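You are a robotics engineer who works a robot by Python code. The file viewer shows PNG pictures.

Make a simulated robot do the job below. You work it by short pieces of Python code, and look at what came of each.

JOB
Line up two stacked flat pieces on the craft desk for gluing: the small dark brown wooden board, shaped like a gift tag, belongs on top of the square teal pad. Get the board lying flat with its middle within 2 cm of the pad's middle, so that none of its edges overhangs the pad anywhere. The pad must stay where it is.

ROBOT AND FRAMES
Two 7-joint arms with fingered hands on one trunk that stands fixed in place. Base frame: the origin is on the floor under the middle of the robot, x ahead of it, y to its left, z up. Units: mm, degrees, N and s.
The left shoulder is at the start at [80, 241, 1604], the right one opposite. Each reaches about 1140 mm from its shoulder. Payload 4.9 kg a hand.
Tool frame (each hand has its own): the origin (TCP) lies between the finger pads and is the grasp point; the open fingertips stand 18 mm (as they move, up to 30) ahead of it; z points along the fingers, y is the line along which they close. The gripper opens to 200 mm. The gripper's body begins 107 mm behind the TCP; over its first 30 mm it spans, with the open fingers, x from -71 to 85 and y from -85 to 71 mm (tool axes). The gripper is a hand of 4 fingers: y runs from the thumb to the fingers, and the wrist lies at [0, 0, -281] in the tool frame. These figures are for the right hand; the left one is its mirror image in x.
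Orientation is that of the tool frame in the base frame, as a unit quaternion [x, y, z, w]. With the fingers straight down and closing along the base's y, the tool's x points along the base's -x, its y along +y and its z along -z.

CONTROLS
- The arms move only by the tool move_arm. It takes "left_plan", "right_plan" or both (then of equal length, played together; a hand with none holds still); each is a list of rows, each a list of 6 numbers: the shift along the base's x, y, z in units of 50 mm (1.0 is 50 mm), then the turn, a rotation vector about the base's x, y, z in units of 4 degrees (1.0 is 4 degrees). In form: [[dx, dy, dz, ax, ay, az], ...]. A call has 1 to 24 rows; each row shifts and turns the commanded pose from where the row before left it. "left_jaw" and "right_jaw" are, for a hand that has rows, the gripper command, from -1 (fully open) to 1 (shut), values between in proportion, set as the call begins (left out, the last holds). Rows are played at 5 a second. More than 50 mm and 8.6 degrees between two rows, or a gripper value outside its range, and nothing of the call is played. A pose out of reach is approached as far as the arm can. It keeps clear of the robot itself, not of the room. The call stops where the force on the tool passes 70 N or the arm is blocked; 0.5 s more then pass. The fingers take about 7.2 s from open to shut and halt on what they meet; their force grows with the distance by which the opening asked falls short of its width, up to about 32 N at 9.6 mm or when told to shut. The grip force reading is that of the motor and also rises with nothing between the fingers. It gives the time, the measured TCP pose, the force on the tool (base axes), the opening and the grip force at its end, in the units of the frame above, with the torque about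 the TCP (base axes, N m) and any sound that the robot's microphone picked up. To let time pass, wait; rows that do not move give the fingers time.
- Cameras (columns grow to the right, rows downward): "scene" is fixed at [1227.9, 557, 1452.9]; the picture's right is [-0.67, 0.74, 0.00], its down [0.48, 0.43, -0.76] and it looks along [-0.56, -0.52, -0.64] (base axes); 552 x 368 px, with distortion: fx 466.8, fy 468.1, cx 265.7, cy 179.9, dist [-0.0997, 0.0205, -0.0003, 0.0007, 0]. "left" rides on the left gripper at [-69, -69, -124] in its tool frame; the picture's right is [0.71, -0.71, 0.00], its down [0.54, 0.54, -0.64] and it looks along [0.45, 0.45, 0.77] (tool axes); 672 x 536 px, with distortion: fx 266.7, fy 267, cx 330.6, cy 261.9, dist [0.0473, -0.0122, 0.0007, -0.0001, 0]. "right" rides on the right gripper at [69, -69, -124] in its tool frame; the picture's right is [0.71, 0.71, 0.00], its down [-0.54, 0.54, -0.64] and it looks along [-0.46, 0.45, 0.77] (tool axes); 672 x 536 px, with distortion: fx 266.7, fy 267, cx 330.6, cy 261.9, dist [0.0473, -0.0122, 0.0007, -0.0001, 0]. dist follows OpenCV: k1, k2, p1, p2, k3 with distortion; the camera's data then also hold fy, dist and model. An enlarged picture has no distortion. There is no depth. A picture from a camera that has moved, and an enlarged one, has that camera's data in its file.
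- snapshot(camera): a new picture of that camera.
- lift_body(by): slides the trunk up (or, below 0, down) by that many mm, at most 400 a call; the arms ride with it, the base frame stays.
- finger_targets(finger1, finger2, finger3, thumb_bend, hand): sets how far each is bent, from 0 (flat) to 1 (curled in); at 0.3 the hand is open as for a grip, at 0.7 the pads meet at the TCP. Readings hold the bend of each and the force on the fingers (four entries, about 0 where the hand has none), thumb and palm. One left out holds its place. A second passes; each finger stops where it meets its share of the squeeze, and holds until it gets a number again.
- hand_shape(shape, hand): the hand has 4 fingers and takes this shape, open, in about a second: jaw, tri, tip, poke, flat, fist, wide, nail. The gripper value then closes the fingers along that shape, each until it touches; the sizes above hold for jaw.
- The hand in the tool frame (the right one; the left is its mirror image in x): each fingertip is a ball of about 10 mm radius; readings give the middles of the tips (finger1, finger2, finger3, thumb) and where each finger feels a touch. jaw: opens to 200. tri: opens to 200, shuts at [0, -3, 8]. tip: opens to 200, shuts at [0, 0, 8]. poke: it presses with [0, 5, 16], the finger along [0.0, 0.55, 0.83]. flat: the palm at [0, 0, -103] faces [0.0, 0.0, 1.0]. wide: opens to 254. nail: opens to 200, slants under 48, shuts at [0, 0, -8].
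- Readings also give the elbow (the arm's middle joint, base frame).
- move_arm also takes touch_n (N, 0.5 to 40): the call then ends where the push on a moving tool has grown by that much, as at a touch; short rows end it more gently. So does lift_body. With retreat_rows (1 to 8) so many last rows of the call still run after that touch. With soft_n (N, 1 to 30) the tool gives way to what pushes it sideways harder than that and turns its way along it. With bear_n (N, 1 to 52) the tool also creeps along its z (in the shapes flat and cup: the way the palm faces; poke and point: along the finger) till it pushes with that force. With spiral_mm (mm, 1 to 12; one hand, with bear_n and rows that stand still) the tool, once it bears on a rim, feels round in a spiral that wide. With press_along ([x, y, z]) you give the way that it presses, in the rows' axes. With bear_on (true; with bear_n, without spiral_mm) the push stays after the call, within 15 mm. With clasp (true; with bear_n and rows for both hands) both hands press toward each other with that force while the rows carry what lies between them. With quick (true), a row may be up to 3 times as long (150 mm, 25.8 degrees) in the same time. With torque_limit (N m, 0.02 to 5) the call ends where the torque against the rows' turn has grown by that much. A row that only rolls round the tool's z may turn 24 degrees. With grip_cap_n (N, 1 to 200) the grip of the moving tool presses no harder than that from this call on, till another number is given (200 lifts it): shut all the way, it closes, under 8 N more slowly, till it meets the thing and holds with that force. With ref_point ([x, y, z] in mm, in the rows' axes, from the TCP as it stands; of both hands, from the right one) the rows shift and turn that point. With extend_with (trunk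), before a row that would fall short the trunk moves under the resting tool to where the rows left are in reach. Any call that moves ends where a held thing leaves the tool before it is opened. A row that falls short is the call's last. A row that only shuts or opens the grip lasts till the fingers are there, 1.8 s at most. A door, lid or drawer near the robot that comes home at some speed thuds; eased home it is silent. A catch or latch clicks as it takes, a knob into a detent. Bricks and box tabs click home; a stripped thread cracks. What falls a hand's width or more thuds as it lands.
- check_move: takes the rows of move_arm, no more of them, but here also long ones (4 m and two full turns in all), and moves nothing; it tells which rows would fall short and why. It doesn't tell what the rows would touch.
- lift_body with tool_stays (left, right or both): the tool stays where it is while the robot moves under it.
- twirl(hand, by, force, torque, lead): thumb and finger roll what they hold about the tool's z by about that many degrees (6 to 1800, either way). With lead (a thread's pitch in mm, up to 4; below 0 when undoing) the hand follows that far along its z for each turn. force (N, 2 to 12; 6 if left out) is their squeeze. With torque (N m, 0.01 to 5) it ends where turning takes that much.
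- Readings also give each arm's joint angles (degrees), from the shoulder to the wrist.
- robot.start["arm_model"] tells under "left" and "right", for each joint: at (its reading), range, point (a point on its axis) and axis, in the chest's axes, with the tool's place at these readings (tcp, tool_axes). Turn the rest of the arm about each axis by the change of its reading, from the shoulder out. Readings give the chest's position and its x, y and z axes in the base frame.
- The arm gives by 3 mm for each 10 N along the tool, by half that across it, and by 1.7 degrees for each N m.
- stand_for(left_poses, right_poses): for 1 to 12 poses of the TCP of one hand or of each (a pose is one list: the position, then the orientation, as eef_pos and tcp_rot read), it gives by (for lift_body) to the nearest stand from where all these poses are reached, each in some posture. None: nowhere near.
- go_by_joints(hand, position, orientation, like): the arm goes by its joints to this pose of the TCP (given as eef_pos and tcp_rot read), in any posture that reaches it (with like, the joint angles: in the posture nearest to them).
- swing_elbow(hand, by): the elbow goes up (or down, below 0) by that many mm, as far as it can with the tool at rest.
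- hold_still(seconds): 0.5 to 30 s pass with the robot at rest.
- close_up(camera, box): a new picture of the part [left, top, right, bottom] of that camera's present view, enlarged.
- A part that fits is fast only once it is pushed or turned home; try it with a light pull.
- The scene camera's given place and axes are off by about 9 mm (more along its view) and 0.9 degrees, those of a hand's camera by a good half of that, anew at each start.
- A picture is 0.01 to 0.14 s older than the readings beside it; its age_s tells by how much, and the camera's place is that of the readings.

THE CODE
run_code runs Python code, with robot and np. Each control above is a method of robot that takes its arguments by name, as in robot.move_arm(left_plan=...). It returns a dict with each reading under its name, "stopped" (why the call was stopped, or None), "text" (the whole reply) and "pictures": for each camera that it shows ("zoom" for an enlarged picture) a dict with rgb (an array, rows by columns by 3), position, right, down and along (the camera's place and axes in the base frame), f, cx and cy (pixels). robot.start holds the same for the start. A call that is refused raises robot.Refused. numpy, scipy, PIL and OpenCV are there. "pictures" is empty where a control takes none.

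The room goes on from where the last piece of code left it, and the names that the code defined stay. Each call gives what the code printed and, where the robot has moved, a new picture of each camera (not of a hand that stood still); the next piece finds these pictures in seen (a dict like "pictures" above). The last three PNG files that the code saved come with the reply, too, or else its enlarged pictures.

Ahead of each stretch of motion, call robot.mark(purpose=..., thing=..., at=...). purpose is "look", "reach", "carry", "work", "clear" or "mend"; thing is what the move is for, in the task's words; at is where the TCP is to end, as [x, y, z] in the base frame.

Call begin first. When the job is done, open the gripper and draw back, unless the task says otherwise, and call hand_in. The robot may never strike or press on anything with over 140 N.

Request:
begin()

```text
The code runs in /workdir/runs/start0.
time: 0.0
left_eef_pos: [578.4, 357.9, 1015.4]
left_tcp_rot: [0.0, 1.0, 0.001, -0.001]
left_ft_force: [0.1, -0.5, 0.0]
left_moment: [-0.01, 0.0, -0.01]
left_opening: 199.8
left_grasp_force: 0.1
left_shape: jaw
left_bend: [0.3, 0.3, 0.3, 0.3]
left_finger forces: [0.0, 0.0, 0.0, 0.0, 0.0, 0.0]
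left_fingertips: [[-110.8, 0.0, 8.2], [-0.1, 110.2, 7.4], [110.0, 0.1, 7.5], [0.5, -110.4, 8.5]]
left_joint angles: [8.0, 9.4, 5.9, 104.4, -1.0, -113.6, 75.8]
left_elbow: [192.3, 258.1, 1166.2]
right_eef_pos: [551.7, -197.8, 976.4]
right_tcp_rot: [0.0, 1.0, -0.001, 0.0]
right_ft_force: [-0.3, 0.4, 0.6]
right_moment: [0.06, -0.01, 0.0]
right_opening: 199.8
right_grasp_force: 0.0
right_shape: jaw
right_bend: [0.3, 0.3, 0.3, 0.3]
right_finger forces: [0.1, 0.0, 0.0, 0.0, 0.0, 0.1]
right_fingertips: [[109.0, 0.4, 8.0], [-0.2, 109.1, 9.0], [-109.2, -0.9, 7.4], [-0.2, -109.1, 8.9]]
right_joint angles: [1.1, 3.4, -6.6, 106.1, 0.4, -109.4, -84.4]
right_elbow: [148.3, -233.8, 1158.8]
trunk travel left (down, up): [-622.0, 218.0]
chest position: [4.8, 0.5, 1603.9]
chest axes: [[1.0, 0.0, -0.0032], [0.0, 1.0, -0.0004], [0.0032, 0.0004, 1.0]]
at 0 s; pictures: scene, right, left
```

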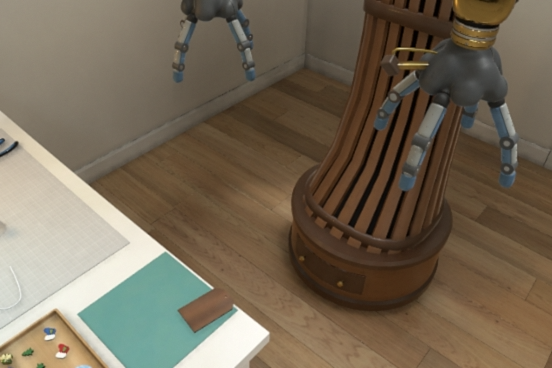

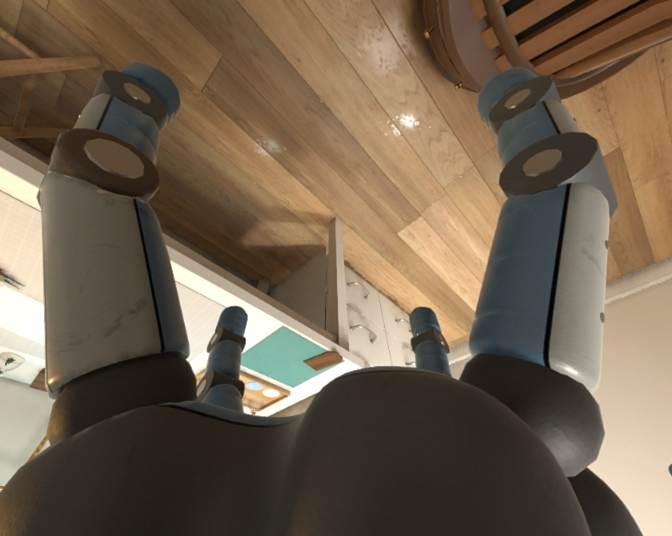

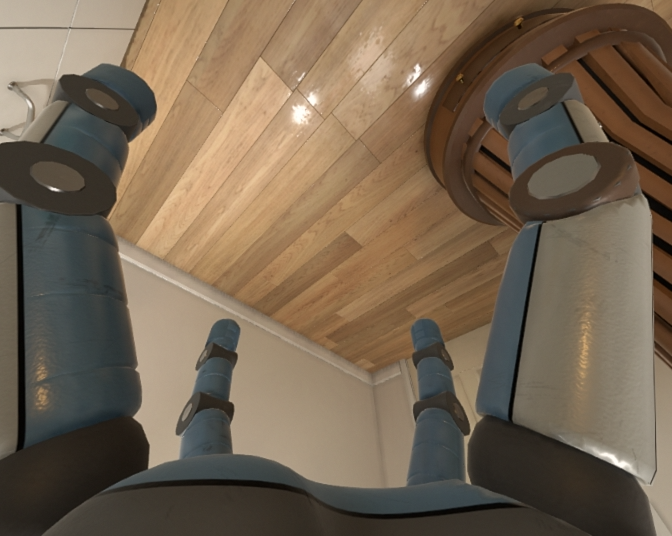

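```python
from PIL import Image
import cv2
print({k:(v if k not in('pictures','text') else None) for k,v in robot.start.items()})
for k,p in robot.start['pictures'].items():
    print(k,{a:b for a,b in p.items() if a!='rgb'})
z1=robot.close_up(camera='scene',box=[60,230,280,368])
z2=robot.close_up(camera='scene',box=[160,275,260,345])
z3=robot.close_up(camera='right',box=[225,305,365,415])
for i,z in enumerate((z1,z2,z3)):
    p=z['pictures']['zoom']; print({a:b for a,b in p.items() if a!='rgb'},p['rgb'].shape)
    Image.fromarray(p['rgb']).save(f'z{i}.png')
```

```text
{'stopped': None, 'text': None, 'time': 0.0, 'left_eef_pos': [578.4, 357.9, 1015.4], 'left_tcp_rot': [0.0, 1.0, 0.001, -0.001], 'left_ft_force': [0.1, -0.5, 0.0], 'left_moment': [-0.01, 0.0, -0.01], 'left_opening': 199.8, 'left_grasp_force': 0.1, 'left_shape': 'jaw', 'left_bend': [0.3, 0.3, 0.3, 0.3], 'left_finger forces': [0.0, 0.0, 0.0, 0.0, 0.0, 0.0], 'left_fingertips': [[-110.8, 0.0, 8.2], [-0.1, 110.2, 7.4], [110.0, 0.1, 7.5], [0.5, -110.4, 8.5]], 'left_joint angles': [8.0, 9.4, 5.9, 104.4, -1.0, -113.6, 75.8], 'left_elbow': [192.3, 258.1, 1166.2], 'right_eef_pos': [551.7, -197.8, 976.4], 'right_tcp_rot': [0.0, 1.0, -0.001, 0.0], 'right_ft_force': [-0.3, 0.4, 0.6], 'right_moment': [0.06, -0.01, 0.0], 'right_opening': 199.8, 'right_grasp_force': 0.0, 'right_shape': 'jaw', 'right_bend': [0.3, 0.3, 0.3, 0.3], 'right_finger forces': [0.1, 0.0, 0.0, 0.0, 0.0, 0.1], 'right_fingertips': [[109.0, 0.4, 8.0], [-0.2, 109.1, 9.0], [-109.2, -0.9, 7.4], [-0.2, -109.1, 8.9]], 'right_joint angles': [1.1, 3.4, -6.6, 106.1, 0.4, -109.4, -84.4], 'right_elbow': [148.3, -233.8, 1158.8], 'trunk travel left (down, up)': [-622.0, 218.0], 'chest position': [4.8, 0.5, 1603.9], 'chest axes': [[1.0, 0.0, -0.0032], [0.0, 1.0, -0.0004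], [0.0032, 0.0004, 1.0]], 'pictures': None, 'arm_model': {'left': {'at': [8.0, 9.41, 5.92, 104.39, -1.02, -113.63, 75.75], 'range': [[-107.0, 107.0], [-66.0, 124.0], [-147.0, 147.0], [2.0, 147.0], [-164.0, 164.0], [-115.0, 115.0], [-172.0, 172.0]], 'point': [[74.5, 240.3, 110.8], [74.9, 240.3, 0.5], [97.0, 243.4, -131.8], [188.3, 260.5, -433.6], [321.8, 293.7, -417.8], [570.4, 356.9, -304.0], [570.8, 356.9, -374.0]], 'axis': [[-0.0032, -0.0004, 1.0], [0.1391, -0.9903, 0.0001], [-0.1651, -0.0231, 0.986], [0.239, -0.9709, 0.0173], [-0.8858, -0.2253, -0.4057], [0.2461, -0.9693, 0.001], [-0.0054, -0.0004, 1.0]], 'slides': [False, False, False, False, False, False, False], 'tcp': [571.9, 357.0, -584.7], 'tool_axes': [[-1.0, 0.0, -0.0054], [0.0, 1.0, 0.0004], [0.0054, 0.0004, -1.0]]}, 'right': {'at': [1.09, 3.44, -6.6, 106.1, 0.4, -109.39, -84.37], 'range': [[-107.0, 107.0], [-66.0, 124.0], [-147.0, 147.0], [2.0, 147.0], [-164.0, 164.0], [-115.0, 115.0], [-172.0, 172.0]], 'point': [[74.5, -241.6, 110.6], [74.9, -241.6, 0.3], [83.3, -241.7, -133.6], [144.2, -237.9, -443.4], [281.9, -224.7, -437.9], [544.9, -198.7, -343.2], [545.3, -198.7, -413.2]], 'axis': [[0.0032, 0.0004, -1.0], [-0.0191, -0.9998, -0.0004], [0.0631, -0.0008, -0.998], [0.0957, -0.9954, 0.0068], [0.9369, 0.0924, 0.3371], [0.0981, -0.9952, 0.0002], [0.0055, 0.0004, -1.0]], 'slides': [False, False, False, False, False, False, False], 'tcp': [546.4, -198.6, -623.9], 'tool_axes': [[-1.0, 0.0, -0.0055], [0.0, 1.0, 0.0004], [0.0055, 0.0004, -1.0]]}}}
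scene {'position': array([1227.9,  557. , 1452.9]), 'right': array([-0.6745,  0.7383,  0.    ]), 'down': array([ 0.4759,  0.4348, -0.7645]), 'along': array([-0.5645, -0.5156, -0.6446]), 'f': 466.8, 'cx': 265.7, 'cy': 179.9, 'fy': 468.1, 'dist': array([-0.0997,  0.0205, -0.0003,  0.0007,  0.    ]), 'model': 'radial', 'age_s': 0.083}
right {'position': array([ 484. , -265.8, 1100.2]), 'right': array([-7.073e-01,  7.069e-01,  2.000e-04]), 'down': array([0.542 , 0.542 , 0.6421]), 'along': array([ 0.4538,  0.4543, -0.7666]), 'f': 266.7, 'cx': 330.6, 'cy': 261.9, 'fy': 267.0, 'dist': array([ 0.0473, -0.0122,  0.0007, -0.0001,  0.    ]), 'model': 'radial', 'age_s': 0.043}
left {'position': array([ 646.7,  288. , 1137.6]), 'right': array([-0.7076, -0.7066,  0.0008]), 'down': array([-0.5412,  0.5427,  0.6423]), 'along': array([-0.4543,  0.454 , -0.7664]), 'f': 266.7, 'cx': 330.6, 'cy': 261.9, 'fy': 267.0, 'dist': array([ 0.0473, -0.0122,  0.0007, -0.0001,  0.    ]), 'model': 'radial', 'age_s': 0.049}
{'position': array([1227.9,  557. , 1452.9]), 'right': array([-0.6745,  0.7383,  0.    ]), 'down': array([ 0.4759,  0.4348, -0.7645]), 'along': array([-0.5645, -0.5156, -0.6446]), 'f': 1129.9, 'cx': 516.8, 'cy': -110.1, 'age_s': 0.083} (372, 552, 3)
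{'position': array([1227.9,  557. , 1452.9]), 'right': array([-0.6745,  0.7383,  0.    ]), 'down': array([ 0.4759,  0.4348, -0.7645]), 'along': array([-0.5645, -0.5156, -0.6446]), 'f': 2399.8, 'cx': 567.5, 'cy': -489.8, 'age_s': 0.083} (372, 552, 3)
{'position': array([ 484. , -265.8, 1100.2]), 'right': array([-7.073e-01,  7.069e-01,  2.000e-04]), 'down': array([0.542 , 0.542 , 0.6421]), 'along': array([ 0.4538,  0.4543, -0.7666]), 'f': 1289.0, 'cx': 505.9, 'cy': -198.2, 'age_s': 0.043} (538, 672, 3)
at 0 s; pictures: z0.png, z1.png, z2.png
```

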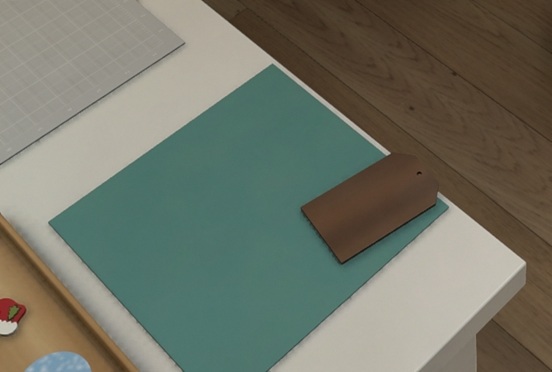

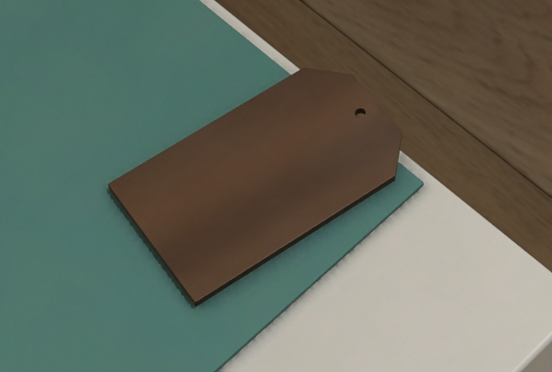

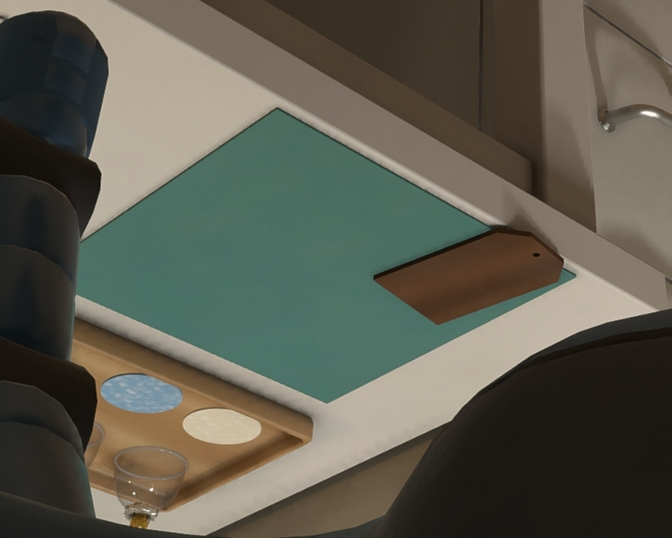

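```python
P0,P1,P2=[z['pictures']['zoom'] for z in (z1,z2,z3)]
def ray(p,uv):
    u,v=uv
    if 'dist' in p and p.get('dist') is not None:
        K=np.array([[p['f'],0,p['cx']],[0,p.get('fy',p['f']),p['cy']],[0,0,1]])
        x,y=cv2.undistortPoints(np.array([[[u,v]]],float),K,np.array(p['dist']))[0,0]
    else:
        x=(u-p['cx'])/p['f'];y=(v-p['cy'])/p['f']
    d=np.array(p['along'])+x*np.array(p['right'])+y*np.array(p['down'])
    return np.array(p['position'],float),d/np.linalg.norm(d)
def tri(*obs):
    A=np.zeros((3,3));b=np.zeros(3);rs=[ray(*o) for o in obs]
    for o,d in rs:
        M=np.eye(3)-np.outer(d,d);A+=M;b+=M@o
    X=np.linalg.solve(A,b)
    return X,[np.linalg.norm(np.cross(X-o,d)) for o,d in rs]
def onz(p,uv,z):
    o,d=ray(p,uv);return o+d*(z-o[2])/d[2]
def proj(p,X):
    v=np.array(X)-p['position'];x=v@p['right']/(v@p['along']);y=v@p['down']/(v@p['along'])
    if p.get('dist') is not None:
        k1,k2,p1,p2,k3=p['dist'];r2=x*x+y*y;s=1+k1*r2+k2*r2*r2
        x,y=x*s+2*p1*x*y+p2*(r2+2*x*x),y*s+p1*(r2+2*y*y)+2*p2*x*y
    return np.array([p['cx']+p['f']*x,p['cy']+p.get('fy',p['f'])*y])
np.set_printoptions(precision=1,suppress=True)
for n,a,b in [('A',(P0,(273,64)),(P2,(277,108))),('B',(P1,(423,183)),(P2,(576,273))),('hole',(P1,(360,112)),(P2,(536,255))),('b1',(P1,(108,186)),(P2,(374,278))),('b2',(P1,(196,302)),(P2,(438,324)))]:
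    print(n,*tri(a,b))
for i,p in enumerate((P0,P1,P2)):
    Image.fromarray(p['rgb']).resize((p['rgb'].shape[1]*2,p['rgb'].shape[0]*2),Image.BICUBIC).save(f'z{i}.png')
```

```text
A [902.3  -3.1 743. ] [np.float64(6.674471939486759), np.float64(6.674471939486918)]
B [901.1 197.1 741.5] [np.float64(4.535139803118628), np.float64(4.535139803118628)]
hole [897.9 163.2 746.9] [np.float64(4.794191526048875), np.float64(4.7941915260489525)]
b1 [976.4 121.7 745.3] [np.float64(5.6646310105988915), np.float64(5.664631010598788)]
b2 [985.7 177.2 745.8] [np.float64(4.877837404943065), np.float64(4.877837404943337)]
at 0 s; pictures: z0.png, z1.png, z2.png
```

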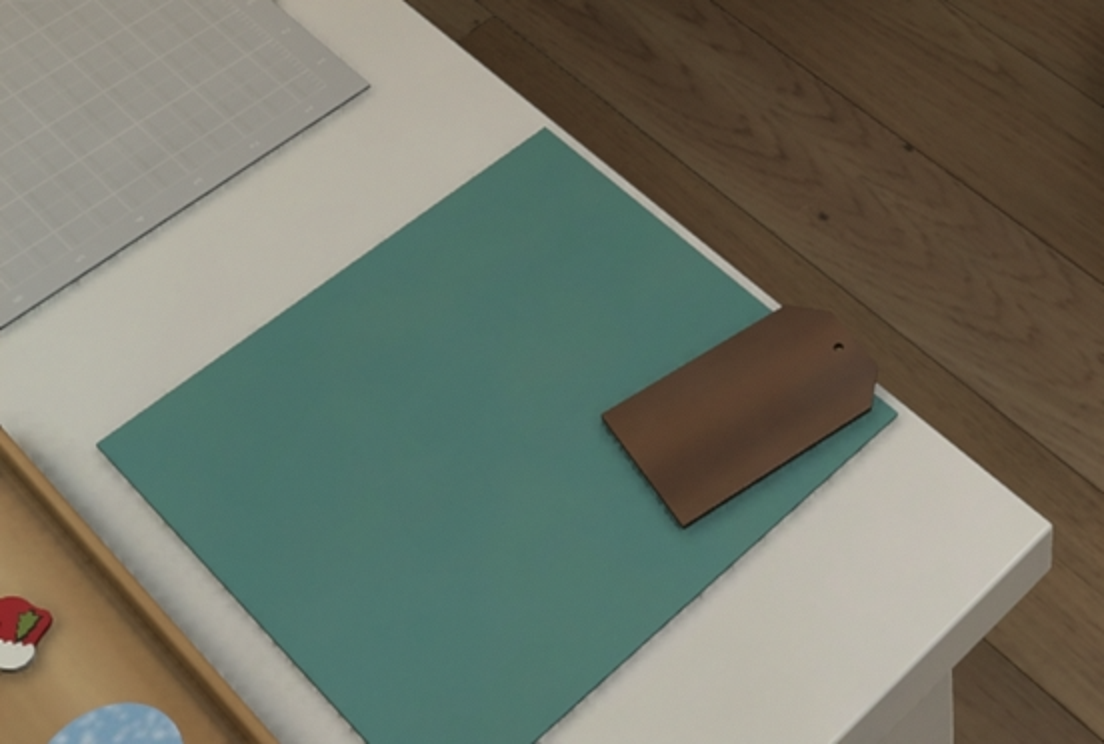

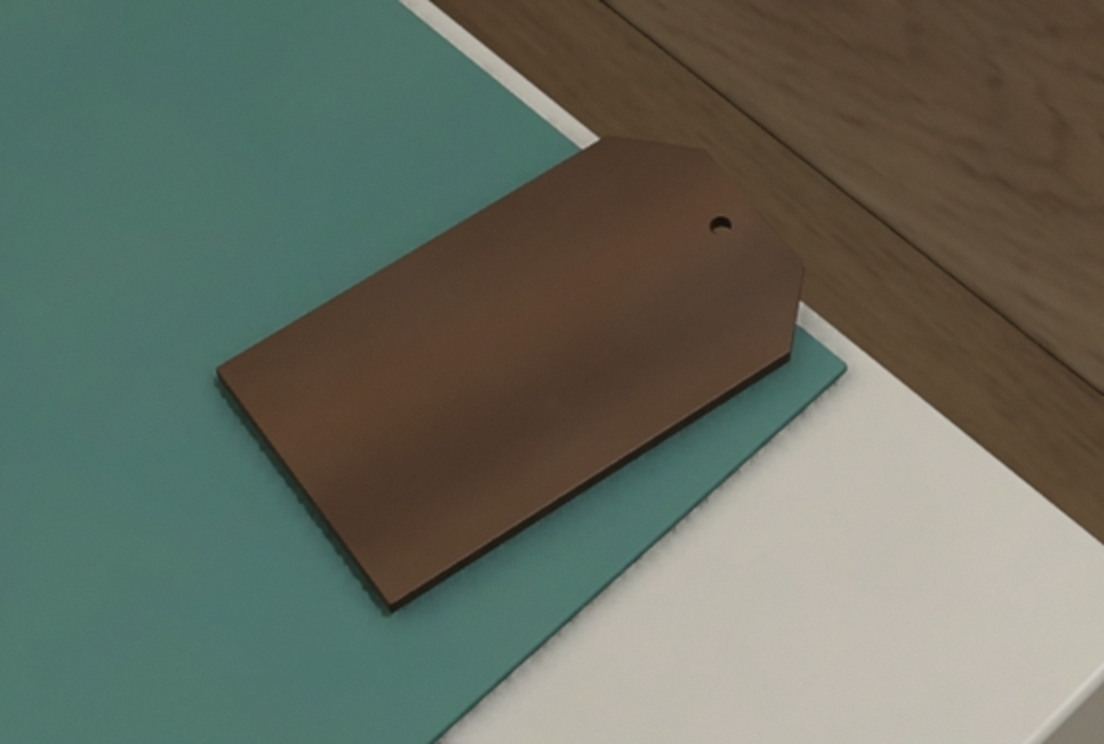

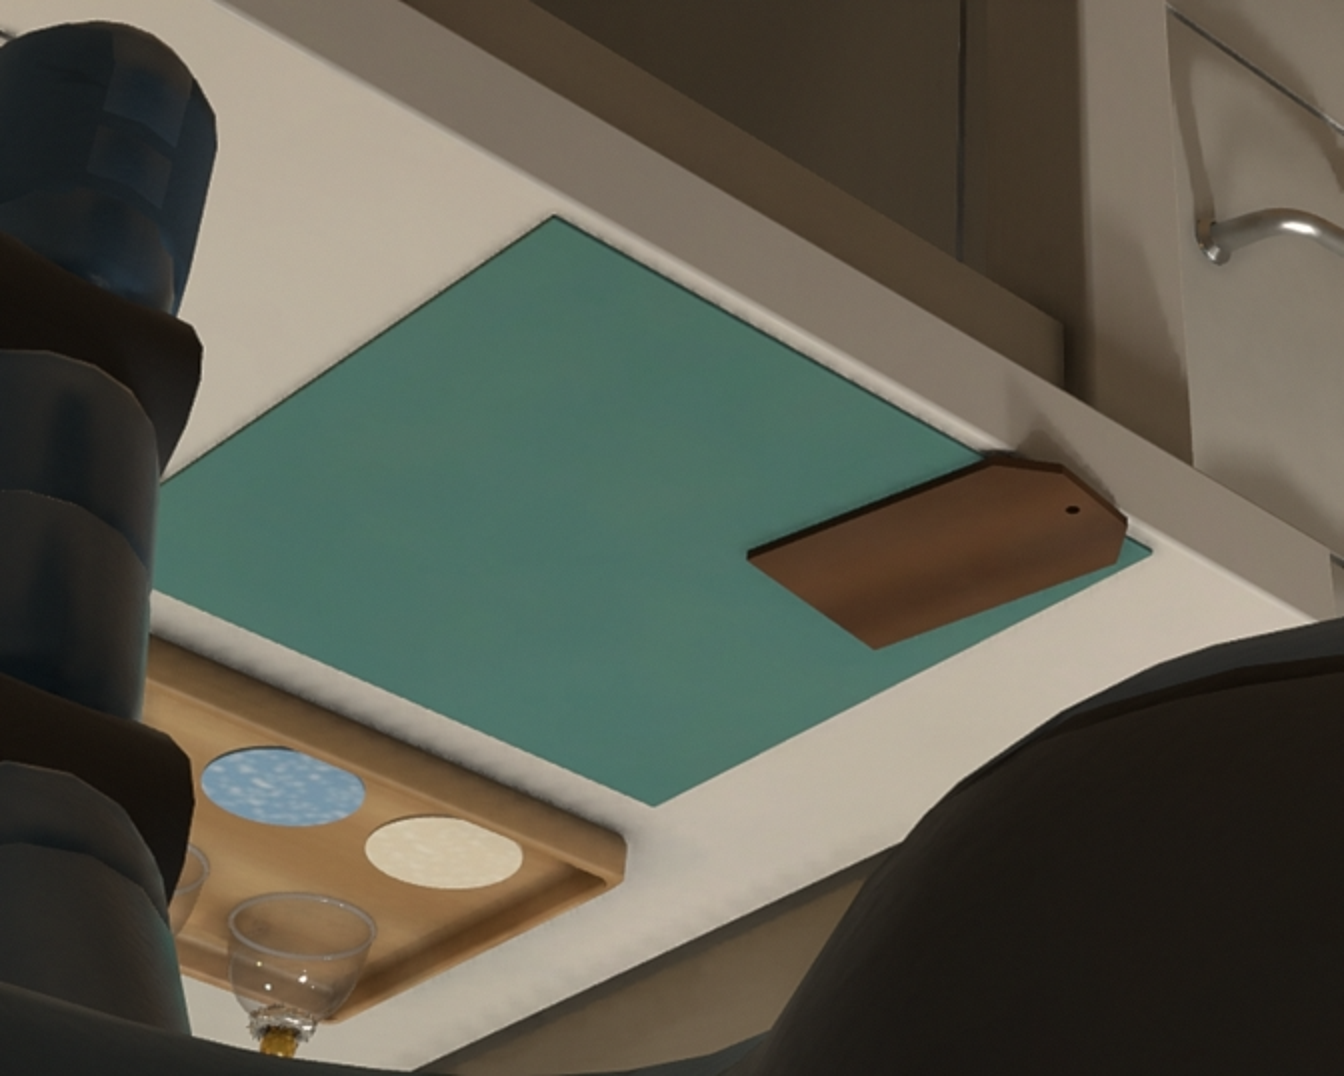

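```python
from scipy.spatial.transform import Rotation as R
def Rt(yaw,tilt):
    base=R.from_matrix(np.diag([-1,1,-1.]))
    return R.from_euler('z',yaw,degrees=True)*R.from_euler('y',-tilt,degrees=True)*base
for tilt in (0,10,15,20,25,30,35):
    q=Rt(-9.5,tilt).as_quat().tolist()
    try:
        r=robot.stand_for(left_poses=[[930,158,758]+q,[995,98,758]+q])
        print(tilt,r['text'])
    except robot.Refused as e: print(tilt,e)
a=robot.close_up(camera='scene',box=[365,90,445,200])['pictures']['zoom']
b=robot.close_up(camera='left',box=[170,305,270,405])['pictures']['zoom']
c=robot.close_up(camera='scene',box=[160,20,270,90])['pictures']['zoom']
for i,p in enumerate((a,b,c)): Image.fromarray(p['rgb']).save(f'z{i}.png')
for z in (740,746,752):
  print(z,[onz(P1,np.array(uv)/2,z)[:2] for uv in [(217,370),(391,603),(789,350),(804,267),(707,150),(607,136)]])
  print(z,[onz(P2,np.array(uv)/2,z)[:2] for uv in [(748,558),(876,649),(1117,562),(1127,524),(1062,472),(995,462)]])
```

```text
0 by: None
10 by: None
15 by: None
20 by: None
25 by: -600.0
30 by: -600.0
35 by: -600.0
740 [array([977.7, 113.7]), array([987. , 170.1]), array([908.2, 183.7]), array([894.5, 173.5]), array([888.7, 142.8]), array([898.7, 127.2])]
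740 [array([979., 131.]), array([989.8, 187.3]), array([911.4, 201.4]), array([896.7, 189.6]), array([891.5, 160.1]), array([900.3, 144.8])]
746 [array([979.8, 117.4]), array([989. , 173.3]), array([910.9, 186.9]), array([897.3, 176.7]), array([891.5, 146.2]), array([901.5, 130.8])]
746 [array([970.7, 124.4]), array([981.4, 179.8]), array([904.3, 193.6]), array([889.8, 182. ]), array([884.7, 153. ]), array([893.4, 138. ])]
752 [array([981.9, 121.1]), array([991. , 176.6]), array([913.6, 190. ]), array([900.1, 179.9]), array([894.4, 149.7]), array([904.3, 134.4])]
752 [array([962.5, 117.8]), array([972.9, 172.2]), array([897.2, 185.8]), array([883. , 174.4]), array([877.9, 145.9]), array([886.4, 131.1])]
at 0 s; pictures: scene, z0.png, z1.png, z2.png
```

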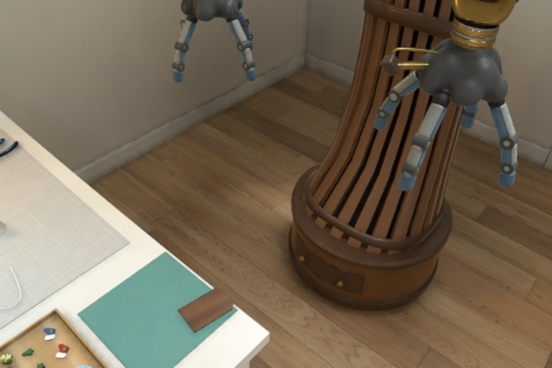

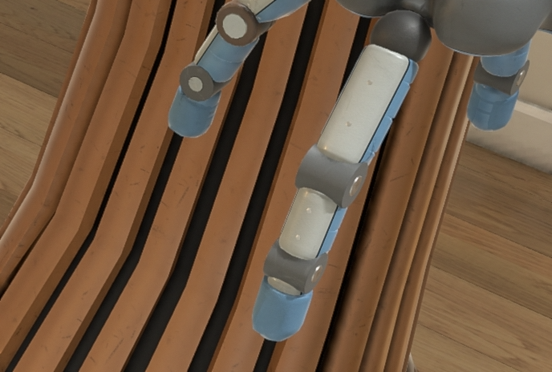

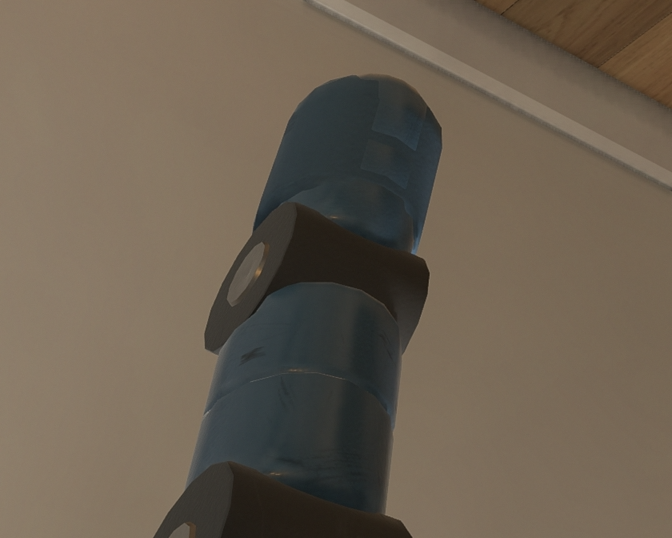

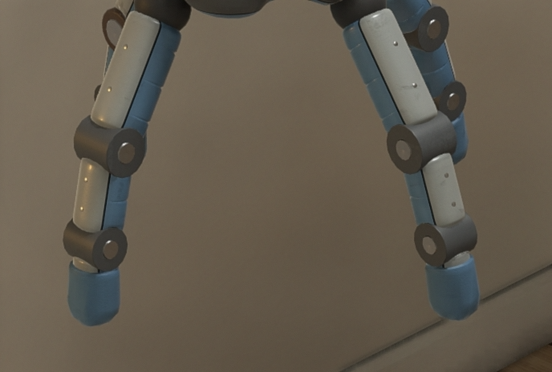

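```python
S=robot.start
def row_to(p0,R0,p1,R1):
    return list((np.array(p1)-np.array(p0))/50)+list((R1*R0.inv()).as_rotvec(degrees=True)/4)
p0=np.array(S['left_eef_pos']);R0=R.from_quat(S['left_tcp_rot'])
for tilt in (15,20,25):
  for dz in (300,400,500,580):
    r=robot.check_move(left_plan=[row_to(p0,R0,[995,98,758+dz],Rt(-9.5,tilt))])
    print(tilt,dz,r['text'][:400].replace('\n',' | '))
```

```text
15 300 left hand would fall short: row 1 (row 1: the arm is stretched; short by 43.0 mm and 2.0 degrees; the last pose is in reach with the trunk moved by -150.0 mm; with extend_with the robot looks for a place from which the rows are in reach) | left fingertips at the last pose, as now bent (base frame): [[1101.0, 80.0, 1080.0], [1014.0, 206.0, 1051.0], [891.0, 115.0, 1022.0], [978.0, -11.0, 1051.0]]
15 400 left hand would fall short: row 1 (row 1: the arm is stretched; short by 6.0 mm and 0.0 degrees; the last pose is in reach with the trunk moved by -50.0 mm; with extend_with the robot looks for a place from which the rows are in reach) | left fingertips at the last pose, as now bent (base frame): [[1101.0, 80.0, 1180.0], [1014.0, 206.0, 1151.0], [891.0, 115.0, 1122.0], [978.0, -11.0, 1151.0]]
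15 500 every row is in reach | left fingertips at the last pose, as now bent (base frame): [[1101.0, 80.0, 1280.0], [1014.0, 206.0, 1251.0], [891.0, 115.0, 1222.0], [978.0, -11.0, 1251.0]]
15 580 every row is in reach | left fingertips at the last pose, as now bent (base frame): [[1101.0, 80.0, 1360.0], [1014.0, 206.0, 1331.0], [891.0, 115.0, 1302.0], [978.0, -11.0, 1331.0]]
20 300 left hand would fall short: row 1 (row 1: the arm is stretched; short by 16.0 mm and 1.0 degrees; the last pose is in reach with the trunk moved by -50.0 mm; with extend_with the robot looks for a place from which the rows are in reach) | left fingertips at the last pose, as now bent (base frame): [[1099.0, 80.0, 1089.0], [1015.0, 206.0, 1051.0], [895.0, 114.0, 1013.0], [978.0, -11.0, 1051.0]]
20 400 every row is in reach | left fingertips at the last pose, as now bent (base frame): [[1099.0, 80.0, 1189.0], [1015.0, 206.0, 1151.0], [895.0, 114.0, 1113.0], [978.0, -11.0, 1151.0]]
20 500 every row is in reach | left fingertips at the last pose, as now bent (base frame): [[1099.0, 80.0, 1289.0], [1015.0, 206.0, 1251.0], [895.0, 114.0, 1213.0], [978.0, -11.0, 1251.0]]
20 580 every row is in reach | left fingertips at the last pose, as now bent (base frame): [[1099.0, 80.0, 1369.0], [1015.0, 206.0, 1331.0], [895.0, 114.0, 1293.0], [978.0, -11.0, 1331.0]]
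25 300 every row is in reach | left fingertips at the last pose, as now bent (base frame): [[1096.0, 80.0, 1098.0], [1016.0, 205.0, 1051.0], [899.0, 113.0, 1005.0], [979.0, -12.0, 1052.0]]
25 400 every row is in reach | left fingertips at the last pose, as now bent (base frame): [[1096.0, 80.0, 1198.0], [1016.0, 205.0, 1151.0], [899.0, 113.0, 1105.0], [979.0, -12.0, 1152.0]]
25 500 every row is in reach | left fingertips at the last pose, as now bent (base frame): [[1096.0, 80.0, 1298.0], [1016.0, 205.0, 1251.0], [899.0, 113.0, 1205.0], [979.0, -12.0, 1252.0]]
25 580 every row is in reach | left fingertips at the last pose, as now bent (base frame): [[1096.0, 80.0, 1378.0], [1016.0, 205.0, 1331.0], [899.0, 113.0, 1285.0], [979.0, -12.0, 1332.0]]
at 0 s; pictures: scene
```

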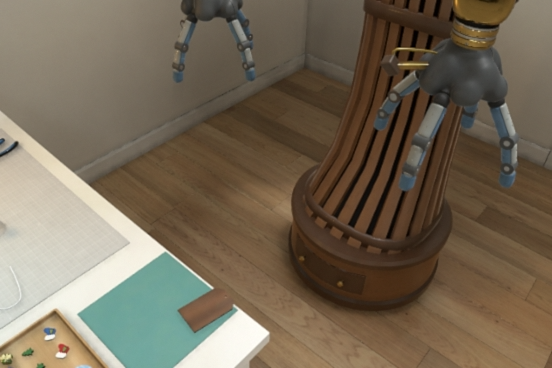

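```python
last=S
def show(r,h='left'):
    global last; last=r
    print('stopped:',r['stopped'],'t',r['time'])
    for k in ('eef_pos','tcp_rot','ft_force','moment','opening','grasp_force','bend','finger forces','fingertips','joint angles'):
        print(' ',k,r.get(f'{h}_{k}'))
    print('  chest',r.get('chest position'))
    for k in r:
        if k not in S: print('  +',k,r[k])
def rows_to(p1,R1=None,n=10,ease=True,p0=None,R0=None):
    p0=np.array(last['left_eef_pos']) if p0 is None else np.array(p0)
    R0=R.from_quat(last['left_tcp_rot']) if R0 is None else R0
    full=np.array(row_to(p0,R0,p1,R0 if R1 is None else R1))
    t=np.linspace(0,1,n+1); s=(1-np.cos(np.pi*t))/2 if ease else t
    return [(full*d).tolist() for d in np.diff(s)]
RG=Rt(-9.8,21)
robot.mark(purpose='reach',thing='dark brown wooden board',at=[928,159,762])
r=robot.hand_shape(shape='nail',hand='left');show(r)
rows=rows_to([895,165,930],RG,n=16)
print(robot.check_move(left_plan=rows)['text'])
r=robot.move_arm(left_plan=rows,left_jaw=0.3);show(r)
```

```text
stopped: None t 0.9
  eef_pos [578.7, 357.6, 1015.6]
  tcp_rot [0.0, 1.0, 0.001, -0.001]
  ft_force [-1.0, -0.6, 0.0]
  moment [-0.02, 0.02, 0.02]
  opening 199.8
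  grasp_force 0.0
  bend [0.0, 0.3, 0.0, 0.3]
  finger forces [0.0, 0.0, 0.0, 0.0, 0.1, 0.0]
  fingertips [[-140.6, 0.1, -8.5], [-0.1, 110.2, 7.4], [139.9, 0.3, -8.6], [0.5, -110.4, 8.5]]
  joint angles [8.0, 9.5, 5.9, 104.3, -1.0, -113.7, 75.8]
  chest [4.7, 0.5, 1603.9]
every row is in reach
left fingertips at the last pose, as now bent (base frame): [[1020.0, 143.0, 988.0], [915.0, 272.0, 923.0], [762.0, 187.0, 888.0], [878.0, 56.0, 923.0]]
stopped: None t 5.3
  eef_pos [893.0, 163.3, 930.1]
  tcp_rot [0.084, 0.98, -0.017, 0.182]
  ft_force [-1.4, 0.9, -0.2]
  moment [0.01, -0.05, -0.01]
  opening 70.2
  grasp_force 0.1
  bend [0.0, 0.56, 0.0, 0.55]
  finger forces [0.0, 0.0, 0.1, 0.0, 0.0, 0.0]
  fingertips [[-145.5, 0.0, -12.9], [-0.2, 43.7, 6.5], [145.9, -0.3, -13.2], [-0.3, -44.8, 7.7]]
  joint angles [-5.1, 37.2, 0.8, 47.8, 1.8, -63.8, 84.1]
  chest [7.1, 0.2, 1603.9]
  + left joints allow a turn about the tool's z of [280.0, -100.0]
at 5 s; pictures: scene, left
```

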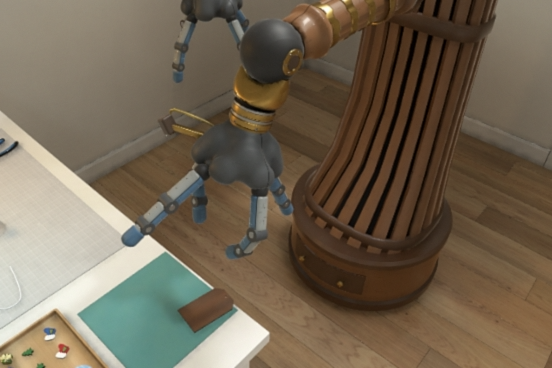

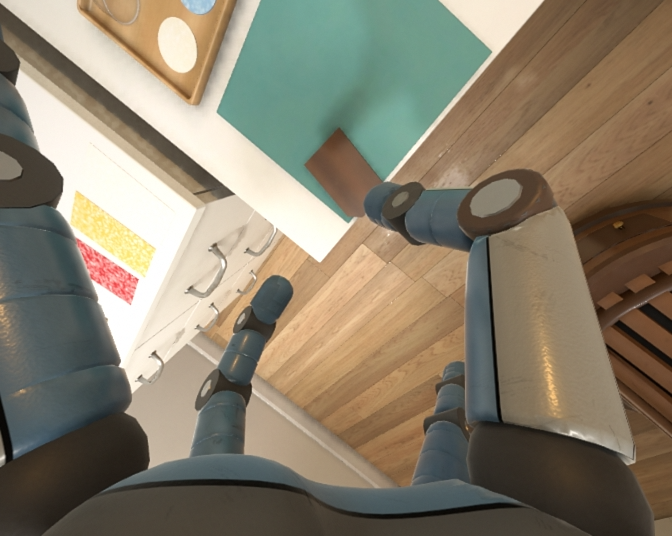

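```python
L1=seen['left'];st1=last
a=robot.close_up(camera='left',box=[200,20,510,270])['pictures']['zoom']
b=robot.close_up(camera='left',box=[285,115,425,235])['pictures']['zoom']
c=robot.close_up(camera='scene',box=[175,185,295,265])['pictures']['zoom']
La,Lb,Sc=a,b,c
for i,p in enumerate((a,b,c)): Image.fromarray(p['rgb']).resize((p['rgb'].shape[1]*2,p['rgb'].shape[0]*2),Image.BICUBIC).save(f'z{i}.png')
```

```text
at 5 s; pictures: z0.png, z1.png, z2.png
```

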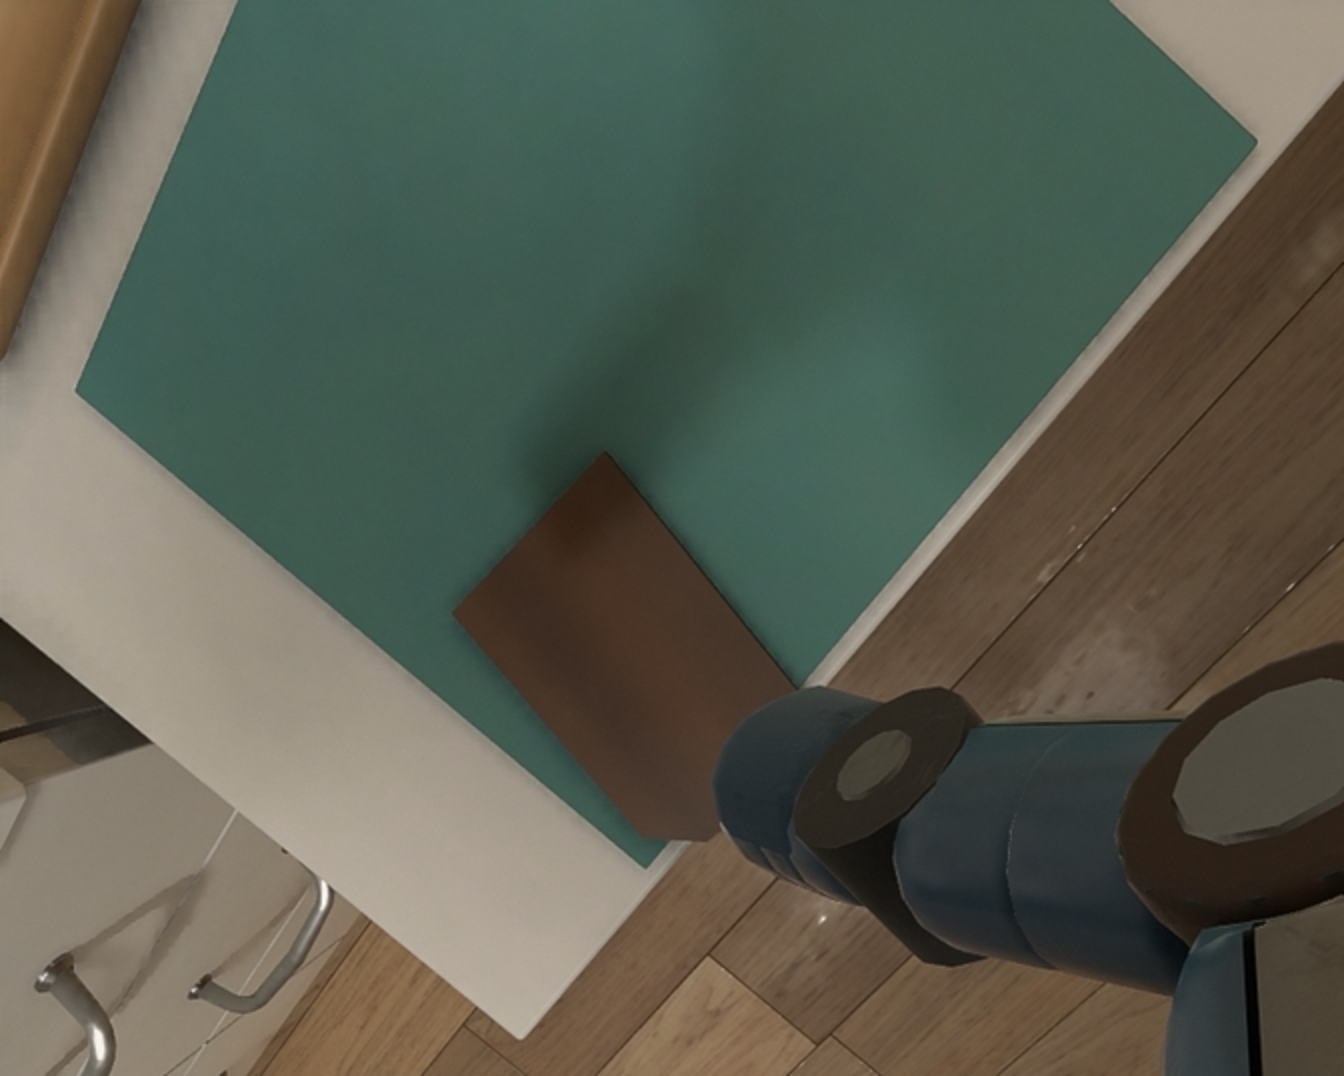

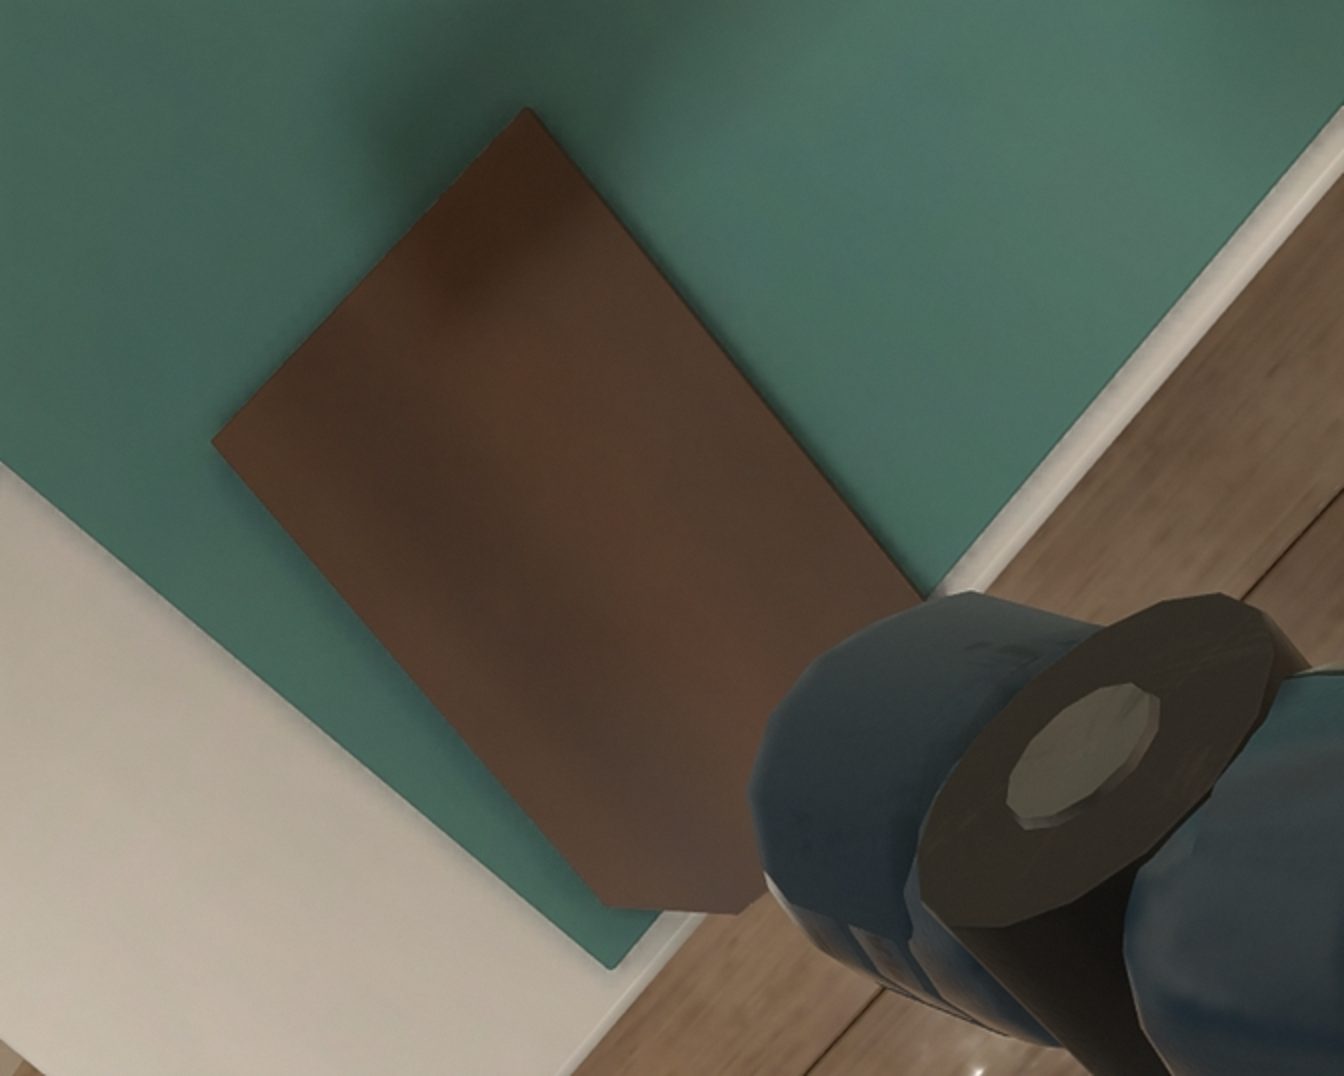

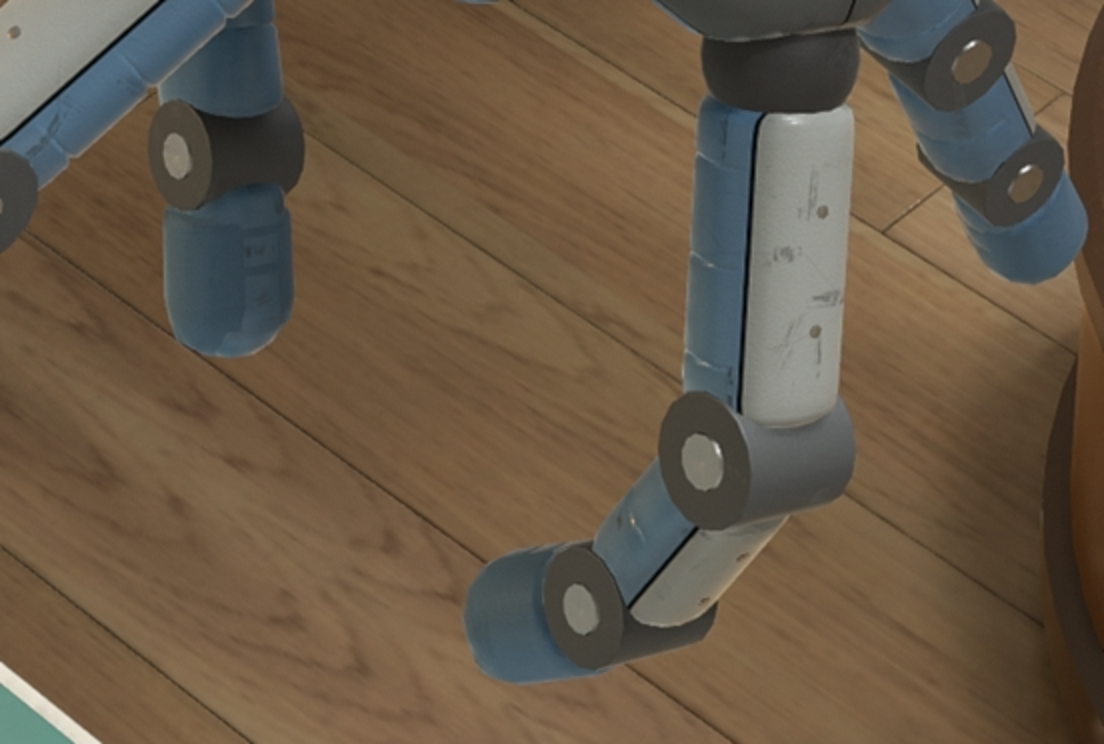

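```python
from scipy.optimize import least_squares
h=lambda u,v:((u+.5)/2-.5,(v+.5)/2-.5)
RL1=R.from_quat(st1['left_tcp_rot'])
obs=[] # cam, pic, toolR, name, uv
for n,uv in dict(A=(545,128),B=(897,414),D=(97,444)).items(): obs.append(('s',P0,None,n,h(*uv)))
for n,uv in dict(b1=(217,370),b2=(391,603),b3=(789,350),b4=(804,267),b5=(707,150),b6=(607,136),B=(846,366),H=(720,224)).items(): obs.append(('s',P1,None,n,h(*uv)))
for n,uv in dict(b1=(748,558),b2=(876,649),b3=(1117,562),b4=(1127,524),b5=(1062,472),b6=(995,462),A=(554,217),B=(1152,551),C=(654,806),H=(1072,510)).items(): obs.append(('r',P2,None,n,h(*uv)))
for n,uv in dict(A=(1257,142),C=(76,390)).items(): obs.append(('l',La,RL1,n,h(*uv)))
for n,uv in dict(b1=(527,106),b2=(211,441),b3=(606,906),b4=(738,914),B=(611,970)).items(): obs.append(('l',Lb,RL1,n,h(*uv)))
names=['A','B','C','D','b1','b2','b3','b4','b5','b6','H']
def corr(p,e,Rtool):
    dt=e[:3];dr=e[3:]
    if Rtool is not None: dt=Rtool.apply(dt);dr=Rtool.apply(dr)
    Q=R.from_rotvec(dr,degrees=True);q=dict(p)
    q['position']=p['position']+dt
    for k in('right','down','along'): q[k]=Q.apply(p[k])
    return q
def unpack(x):
    E=dict(s=x[0:6],r=x[6:12],l=x[12:18]);zp,zb=x[18:20]
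    pts={n:np.array([x[20+2*i],x[21+2*i],zp if n in 'ABCD' else zb]) for i,n in enumerate(names)}
    return E,pts
known=[] # cam,pic,toolR,X,uv,sigma px
tip=lambda st,i: np.array(st['left_eef_pos'])+R.from_quat(st['left_tcp_rot']).apply(st['left_fingertips'][i])
known+= [('s',Sc,None,tip(st1,3),h(228,295),5),('s',Sc,None,tip(st1,1),h(533,617),5),('s',Sc,None,tip(st1,2),h(1030,228),5)]
def res(x):
    E,pts=unpack(x);o=[]
    for c,p,Rr,n,uv in obs: o+=list((proj(corr(p,E[c],Rr),pts[n])-uv)/max(0.8,p['f']/1300))
    for c,p,Rr,X,uv,s in known: o+=list((proj(corr(p,E[c],Rr),X)-uv)/s)
    for c,(a,b) in dict(s=(6,.55),r=(3,.3),l=(3,.3)).items(): o+=list(E[c][:3]/a)+list(E[c][3:]/b)
    return np.array(o)
x0=np.r_[np.zeros(18),743,746,902,-3,901,197,1101,197,1101,-3,976,121,986,177,908,190,893,180,888,150,897,134,898,163]
def fit():
    global E,pts,sol
    sol=least_squares(res,x0);E,pts=unpack(sol.x)
    sd=np.sqrt(np.diag(np.linalg.inv(sol.jac.T@sol.jac)))
    print('cost',sol.cost,len(sol.fun),'sd',sd[18:20],sd[28:30])
    with np.printoptions(precision=2): print(E)
    for n in names: print(n,pts[n])
    print('sides',[round(np.linalg.norm(pts[a]-pts[b]),1) for a,b in('AB','BC','CD','DA',('b1','b2'),('b3','b6'))])
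fit()
```

```text
cost 16.140283295306396 80 sd [2.1 2.1] [1.6 1.6]
{'s': array([-9.85, -8.82, -3.89,  0.35,  0.5 , -0.5 ]), 'r': array([-0.17, -0.21,  6.75,  0.09,  0.  ,  0.3 ]), 'l': array([-0.42, -2.59,  3.12,  0.21, -0.25,  0.08])}
A [892.    0.8 752.9]
B [892.3 199.7 752.9]
C [1091.6  199.3  752.9]
D [1091.5   -0.5  752.9]
b1 [965.  123.8 756.2]
b2 [974.8 178.7 756.2]
b3 [898.2 192.2 756.2]
b4 [884.3 181.6 756.2]
b5 [879.  152.1 756.2]
b6 [888.1 137.2 756.2]
H [888.6 165.5 756.2]
sides [np.float64(198.9), np.float64(199.3), np.float64(199.8), np.float64(199.5), np.float64(55.7), np.float64(56.0)]
at 5 s; pictures: none, as the robot has not moved
```

```python
robot.mark(purpose='reach',thing='dark brown wooden board',at=[922,160,770])
r=robot.lift_body(by=-400,tool_stays='left');show(r);print(r['right_eef_pos'])
if not r['stopped']:
    rows=rows_to([921,160,803],RG,n=9)
    print(robot.check_move(left_plan=rows)['text'])
    r=robot.move_arm(left_plan=rows);show(r)
```

```text
stopped: None t 11.8
  eef_pos [893.6, 164.7, 931.3]
  tcp_rot [0.084, 0.98, -0.017, 0.182]
  ft_force [-0.6, 0.0, 0.2]
  moment [0.0, 0.02, 0.02]
  opening 70.2
  grasp_force 0.2
  bend [0.0, 0.56, 0.0, 0.55]
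  finger forces [0.0, 0.0, 0.0, 0.0, 0.0, 0.0]
  fingertips [[-145.5, 0.0, -12.9], [-0.2, 43.7, 6.5], [145.9, -0.3, -13.2], [-0.3, -44.8, 7.7]]
  joint angles [-4.6, 50.9, -0.1, 80.4, 2.2, -110.2, 86.1]
  chest [6.1, -0.5, 1204.4]
[552.6, -197.0, 578.4]
every row is in reach
left fingertips at the last pose, as now bent (base frame): [[1050.0, 137.0, 866.0], [930.0, 202.0, 795.0], [782.0, 184.0, 761.0], [915.0, 115.0, 795.0]]
stopped: None t 13.9
  eef_pos [919.3, 159.6, 801.3]
  tcp_rot [0.084, 0.98, -0.017, 0.182]
  ft_force [-0.2, -1.0, -0.1]
  moment [-0.03, 0.04, -0.02]
  opening 70.2
  grasp_force 0.2
  bend [0.0, 0.56, 0.0, 0.55]
  finger forces [0.1, 0.0, 0.0, 0.0, 0.1, 0.0]
  fingertips [[-145.5, 0.0, -12.9], [-0.2, 43.7, 6.5], [145.9, -0.3, -13.2], [-0.3, -44.8, 7.7]]
  joint angles [-5.2, 45.8, 0.5, 70.3, 1.6, -95.0, 85.4]
  chest [6.0, -0.5, 1204.4]
  + left joints allow a turn about the tool's z of [290.0, -120.0]
at 14 s; pictures: scene, right, left
```

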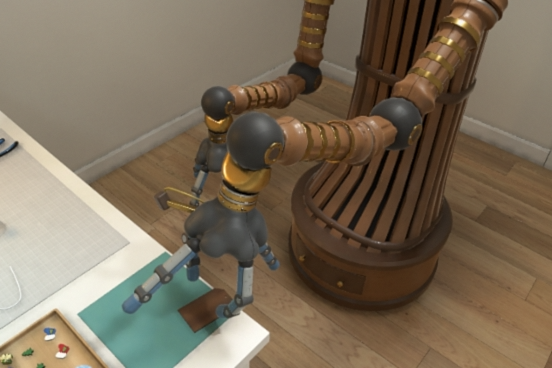

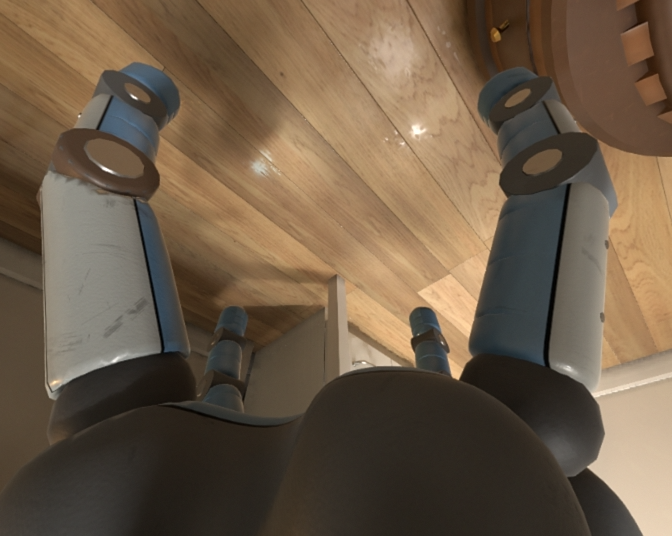

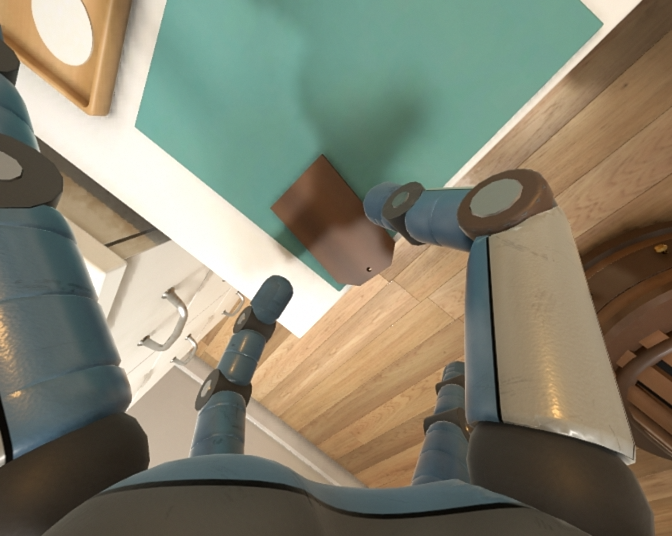

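```python
L2=seen['left'];st2=last;RL2=R.from_quat(st2['left_tcp_rot'])
def zooms(*specs):
    out=[]
    for i,(c,b) in enumerate(specs):
        p=robot.close_up(camera=c,box=b)['pictures']['zoom'];out.append(p)
        Image.fromarray(p['rgb']).resize((p['rgb'].shape[1]*2,p['rgb'].shape[0]*2),Image.BICUBIC).save(f'z{i}.png')
    return out
Lc,Sd=zooms(('left',[225,145,445,325]),('scene',[155,245,290,340]))
Image.fromarray(L2['rgb']).resize((1344,1072),Image.BICUBIC).save('z2.png')
```

```text
at 14 s; pictures: z0.png, z1.png, z2.png
```

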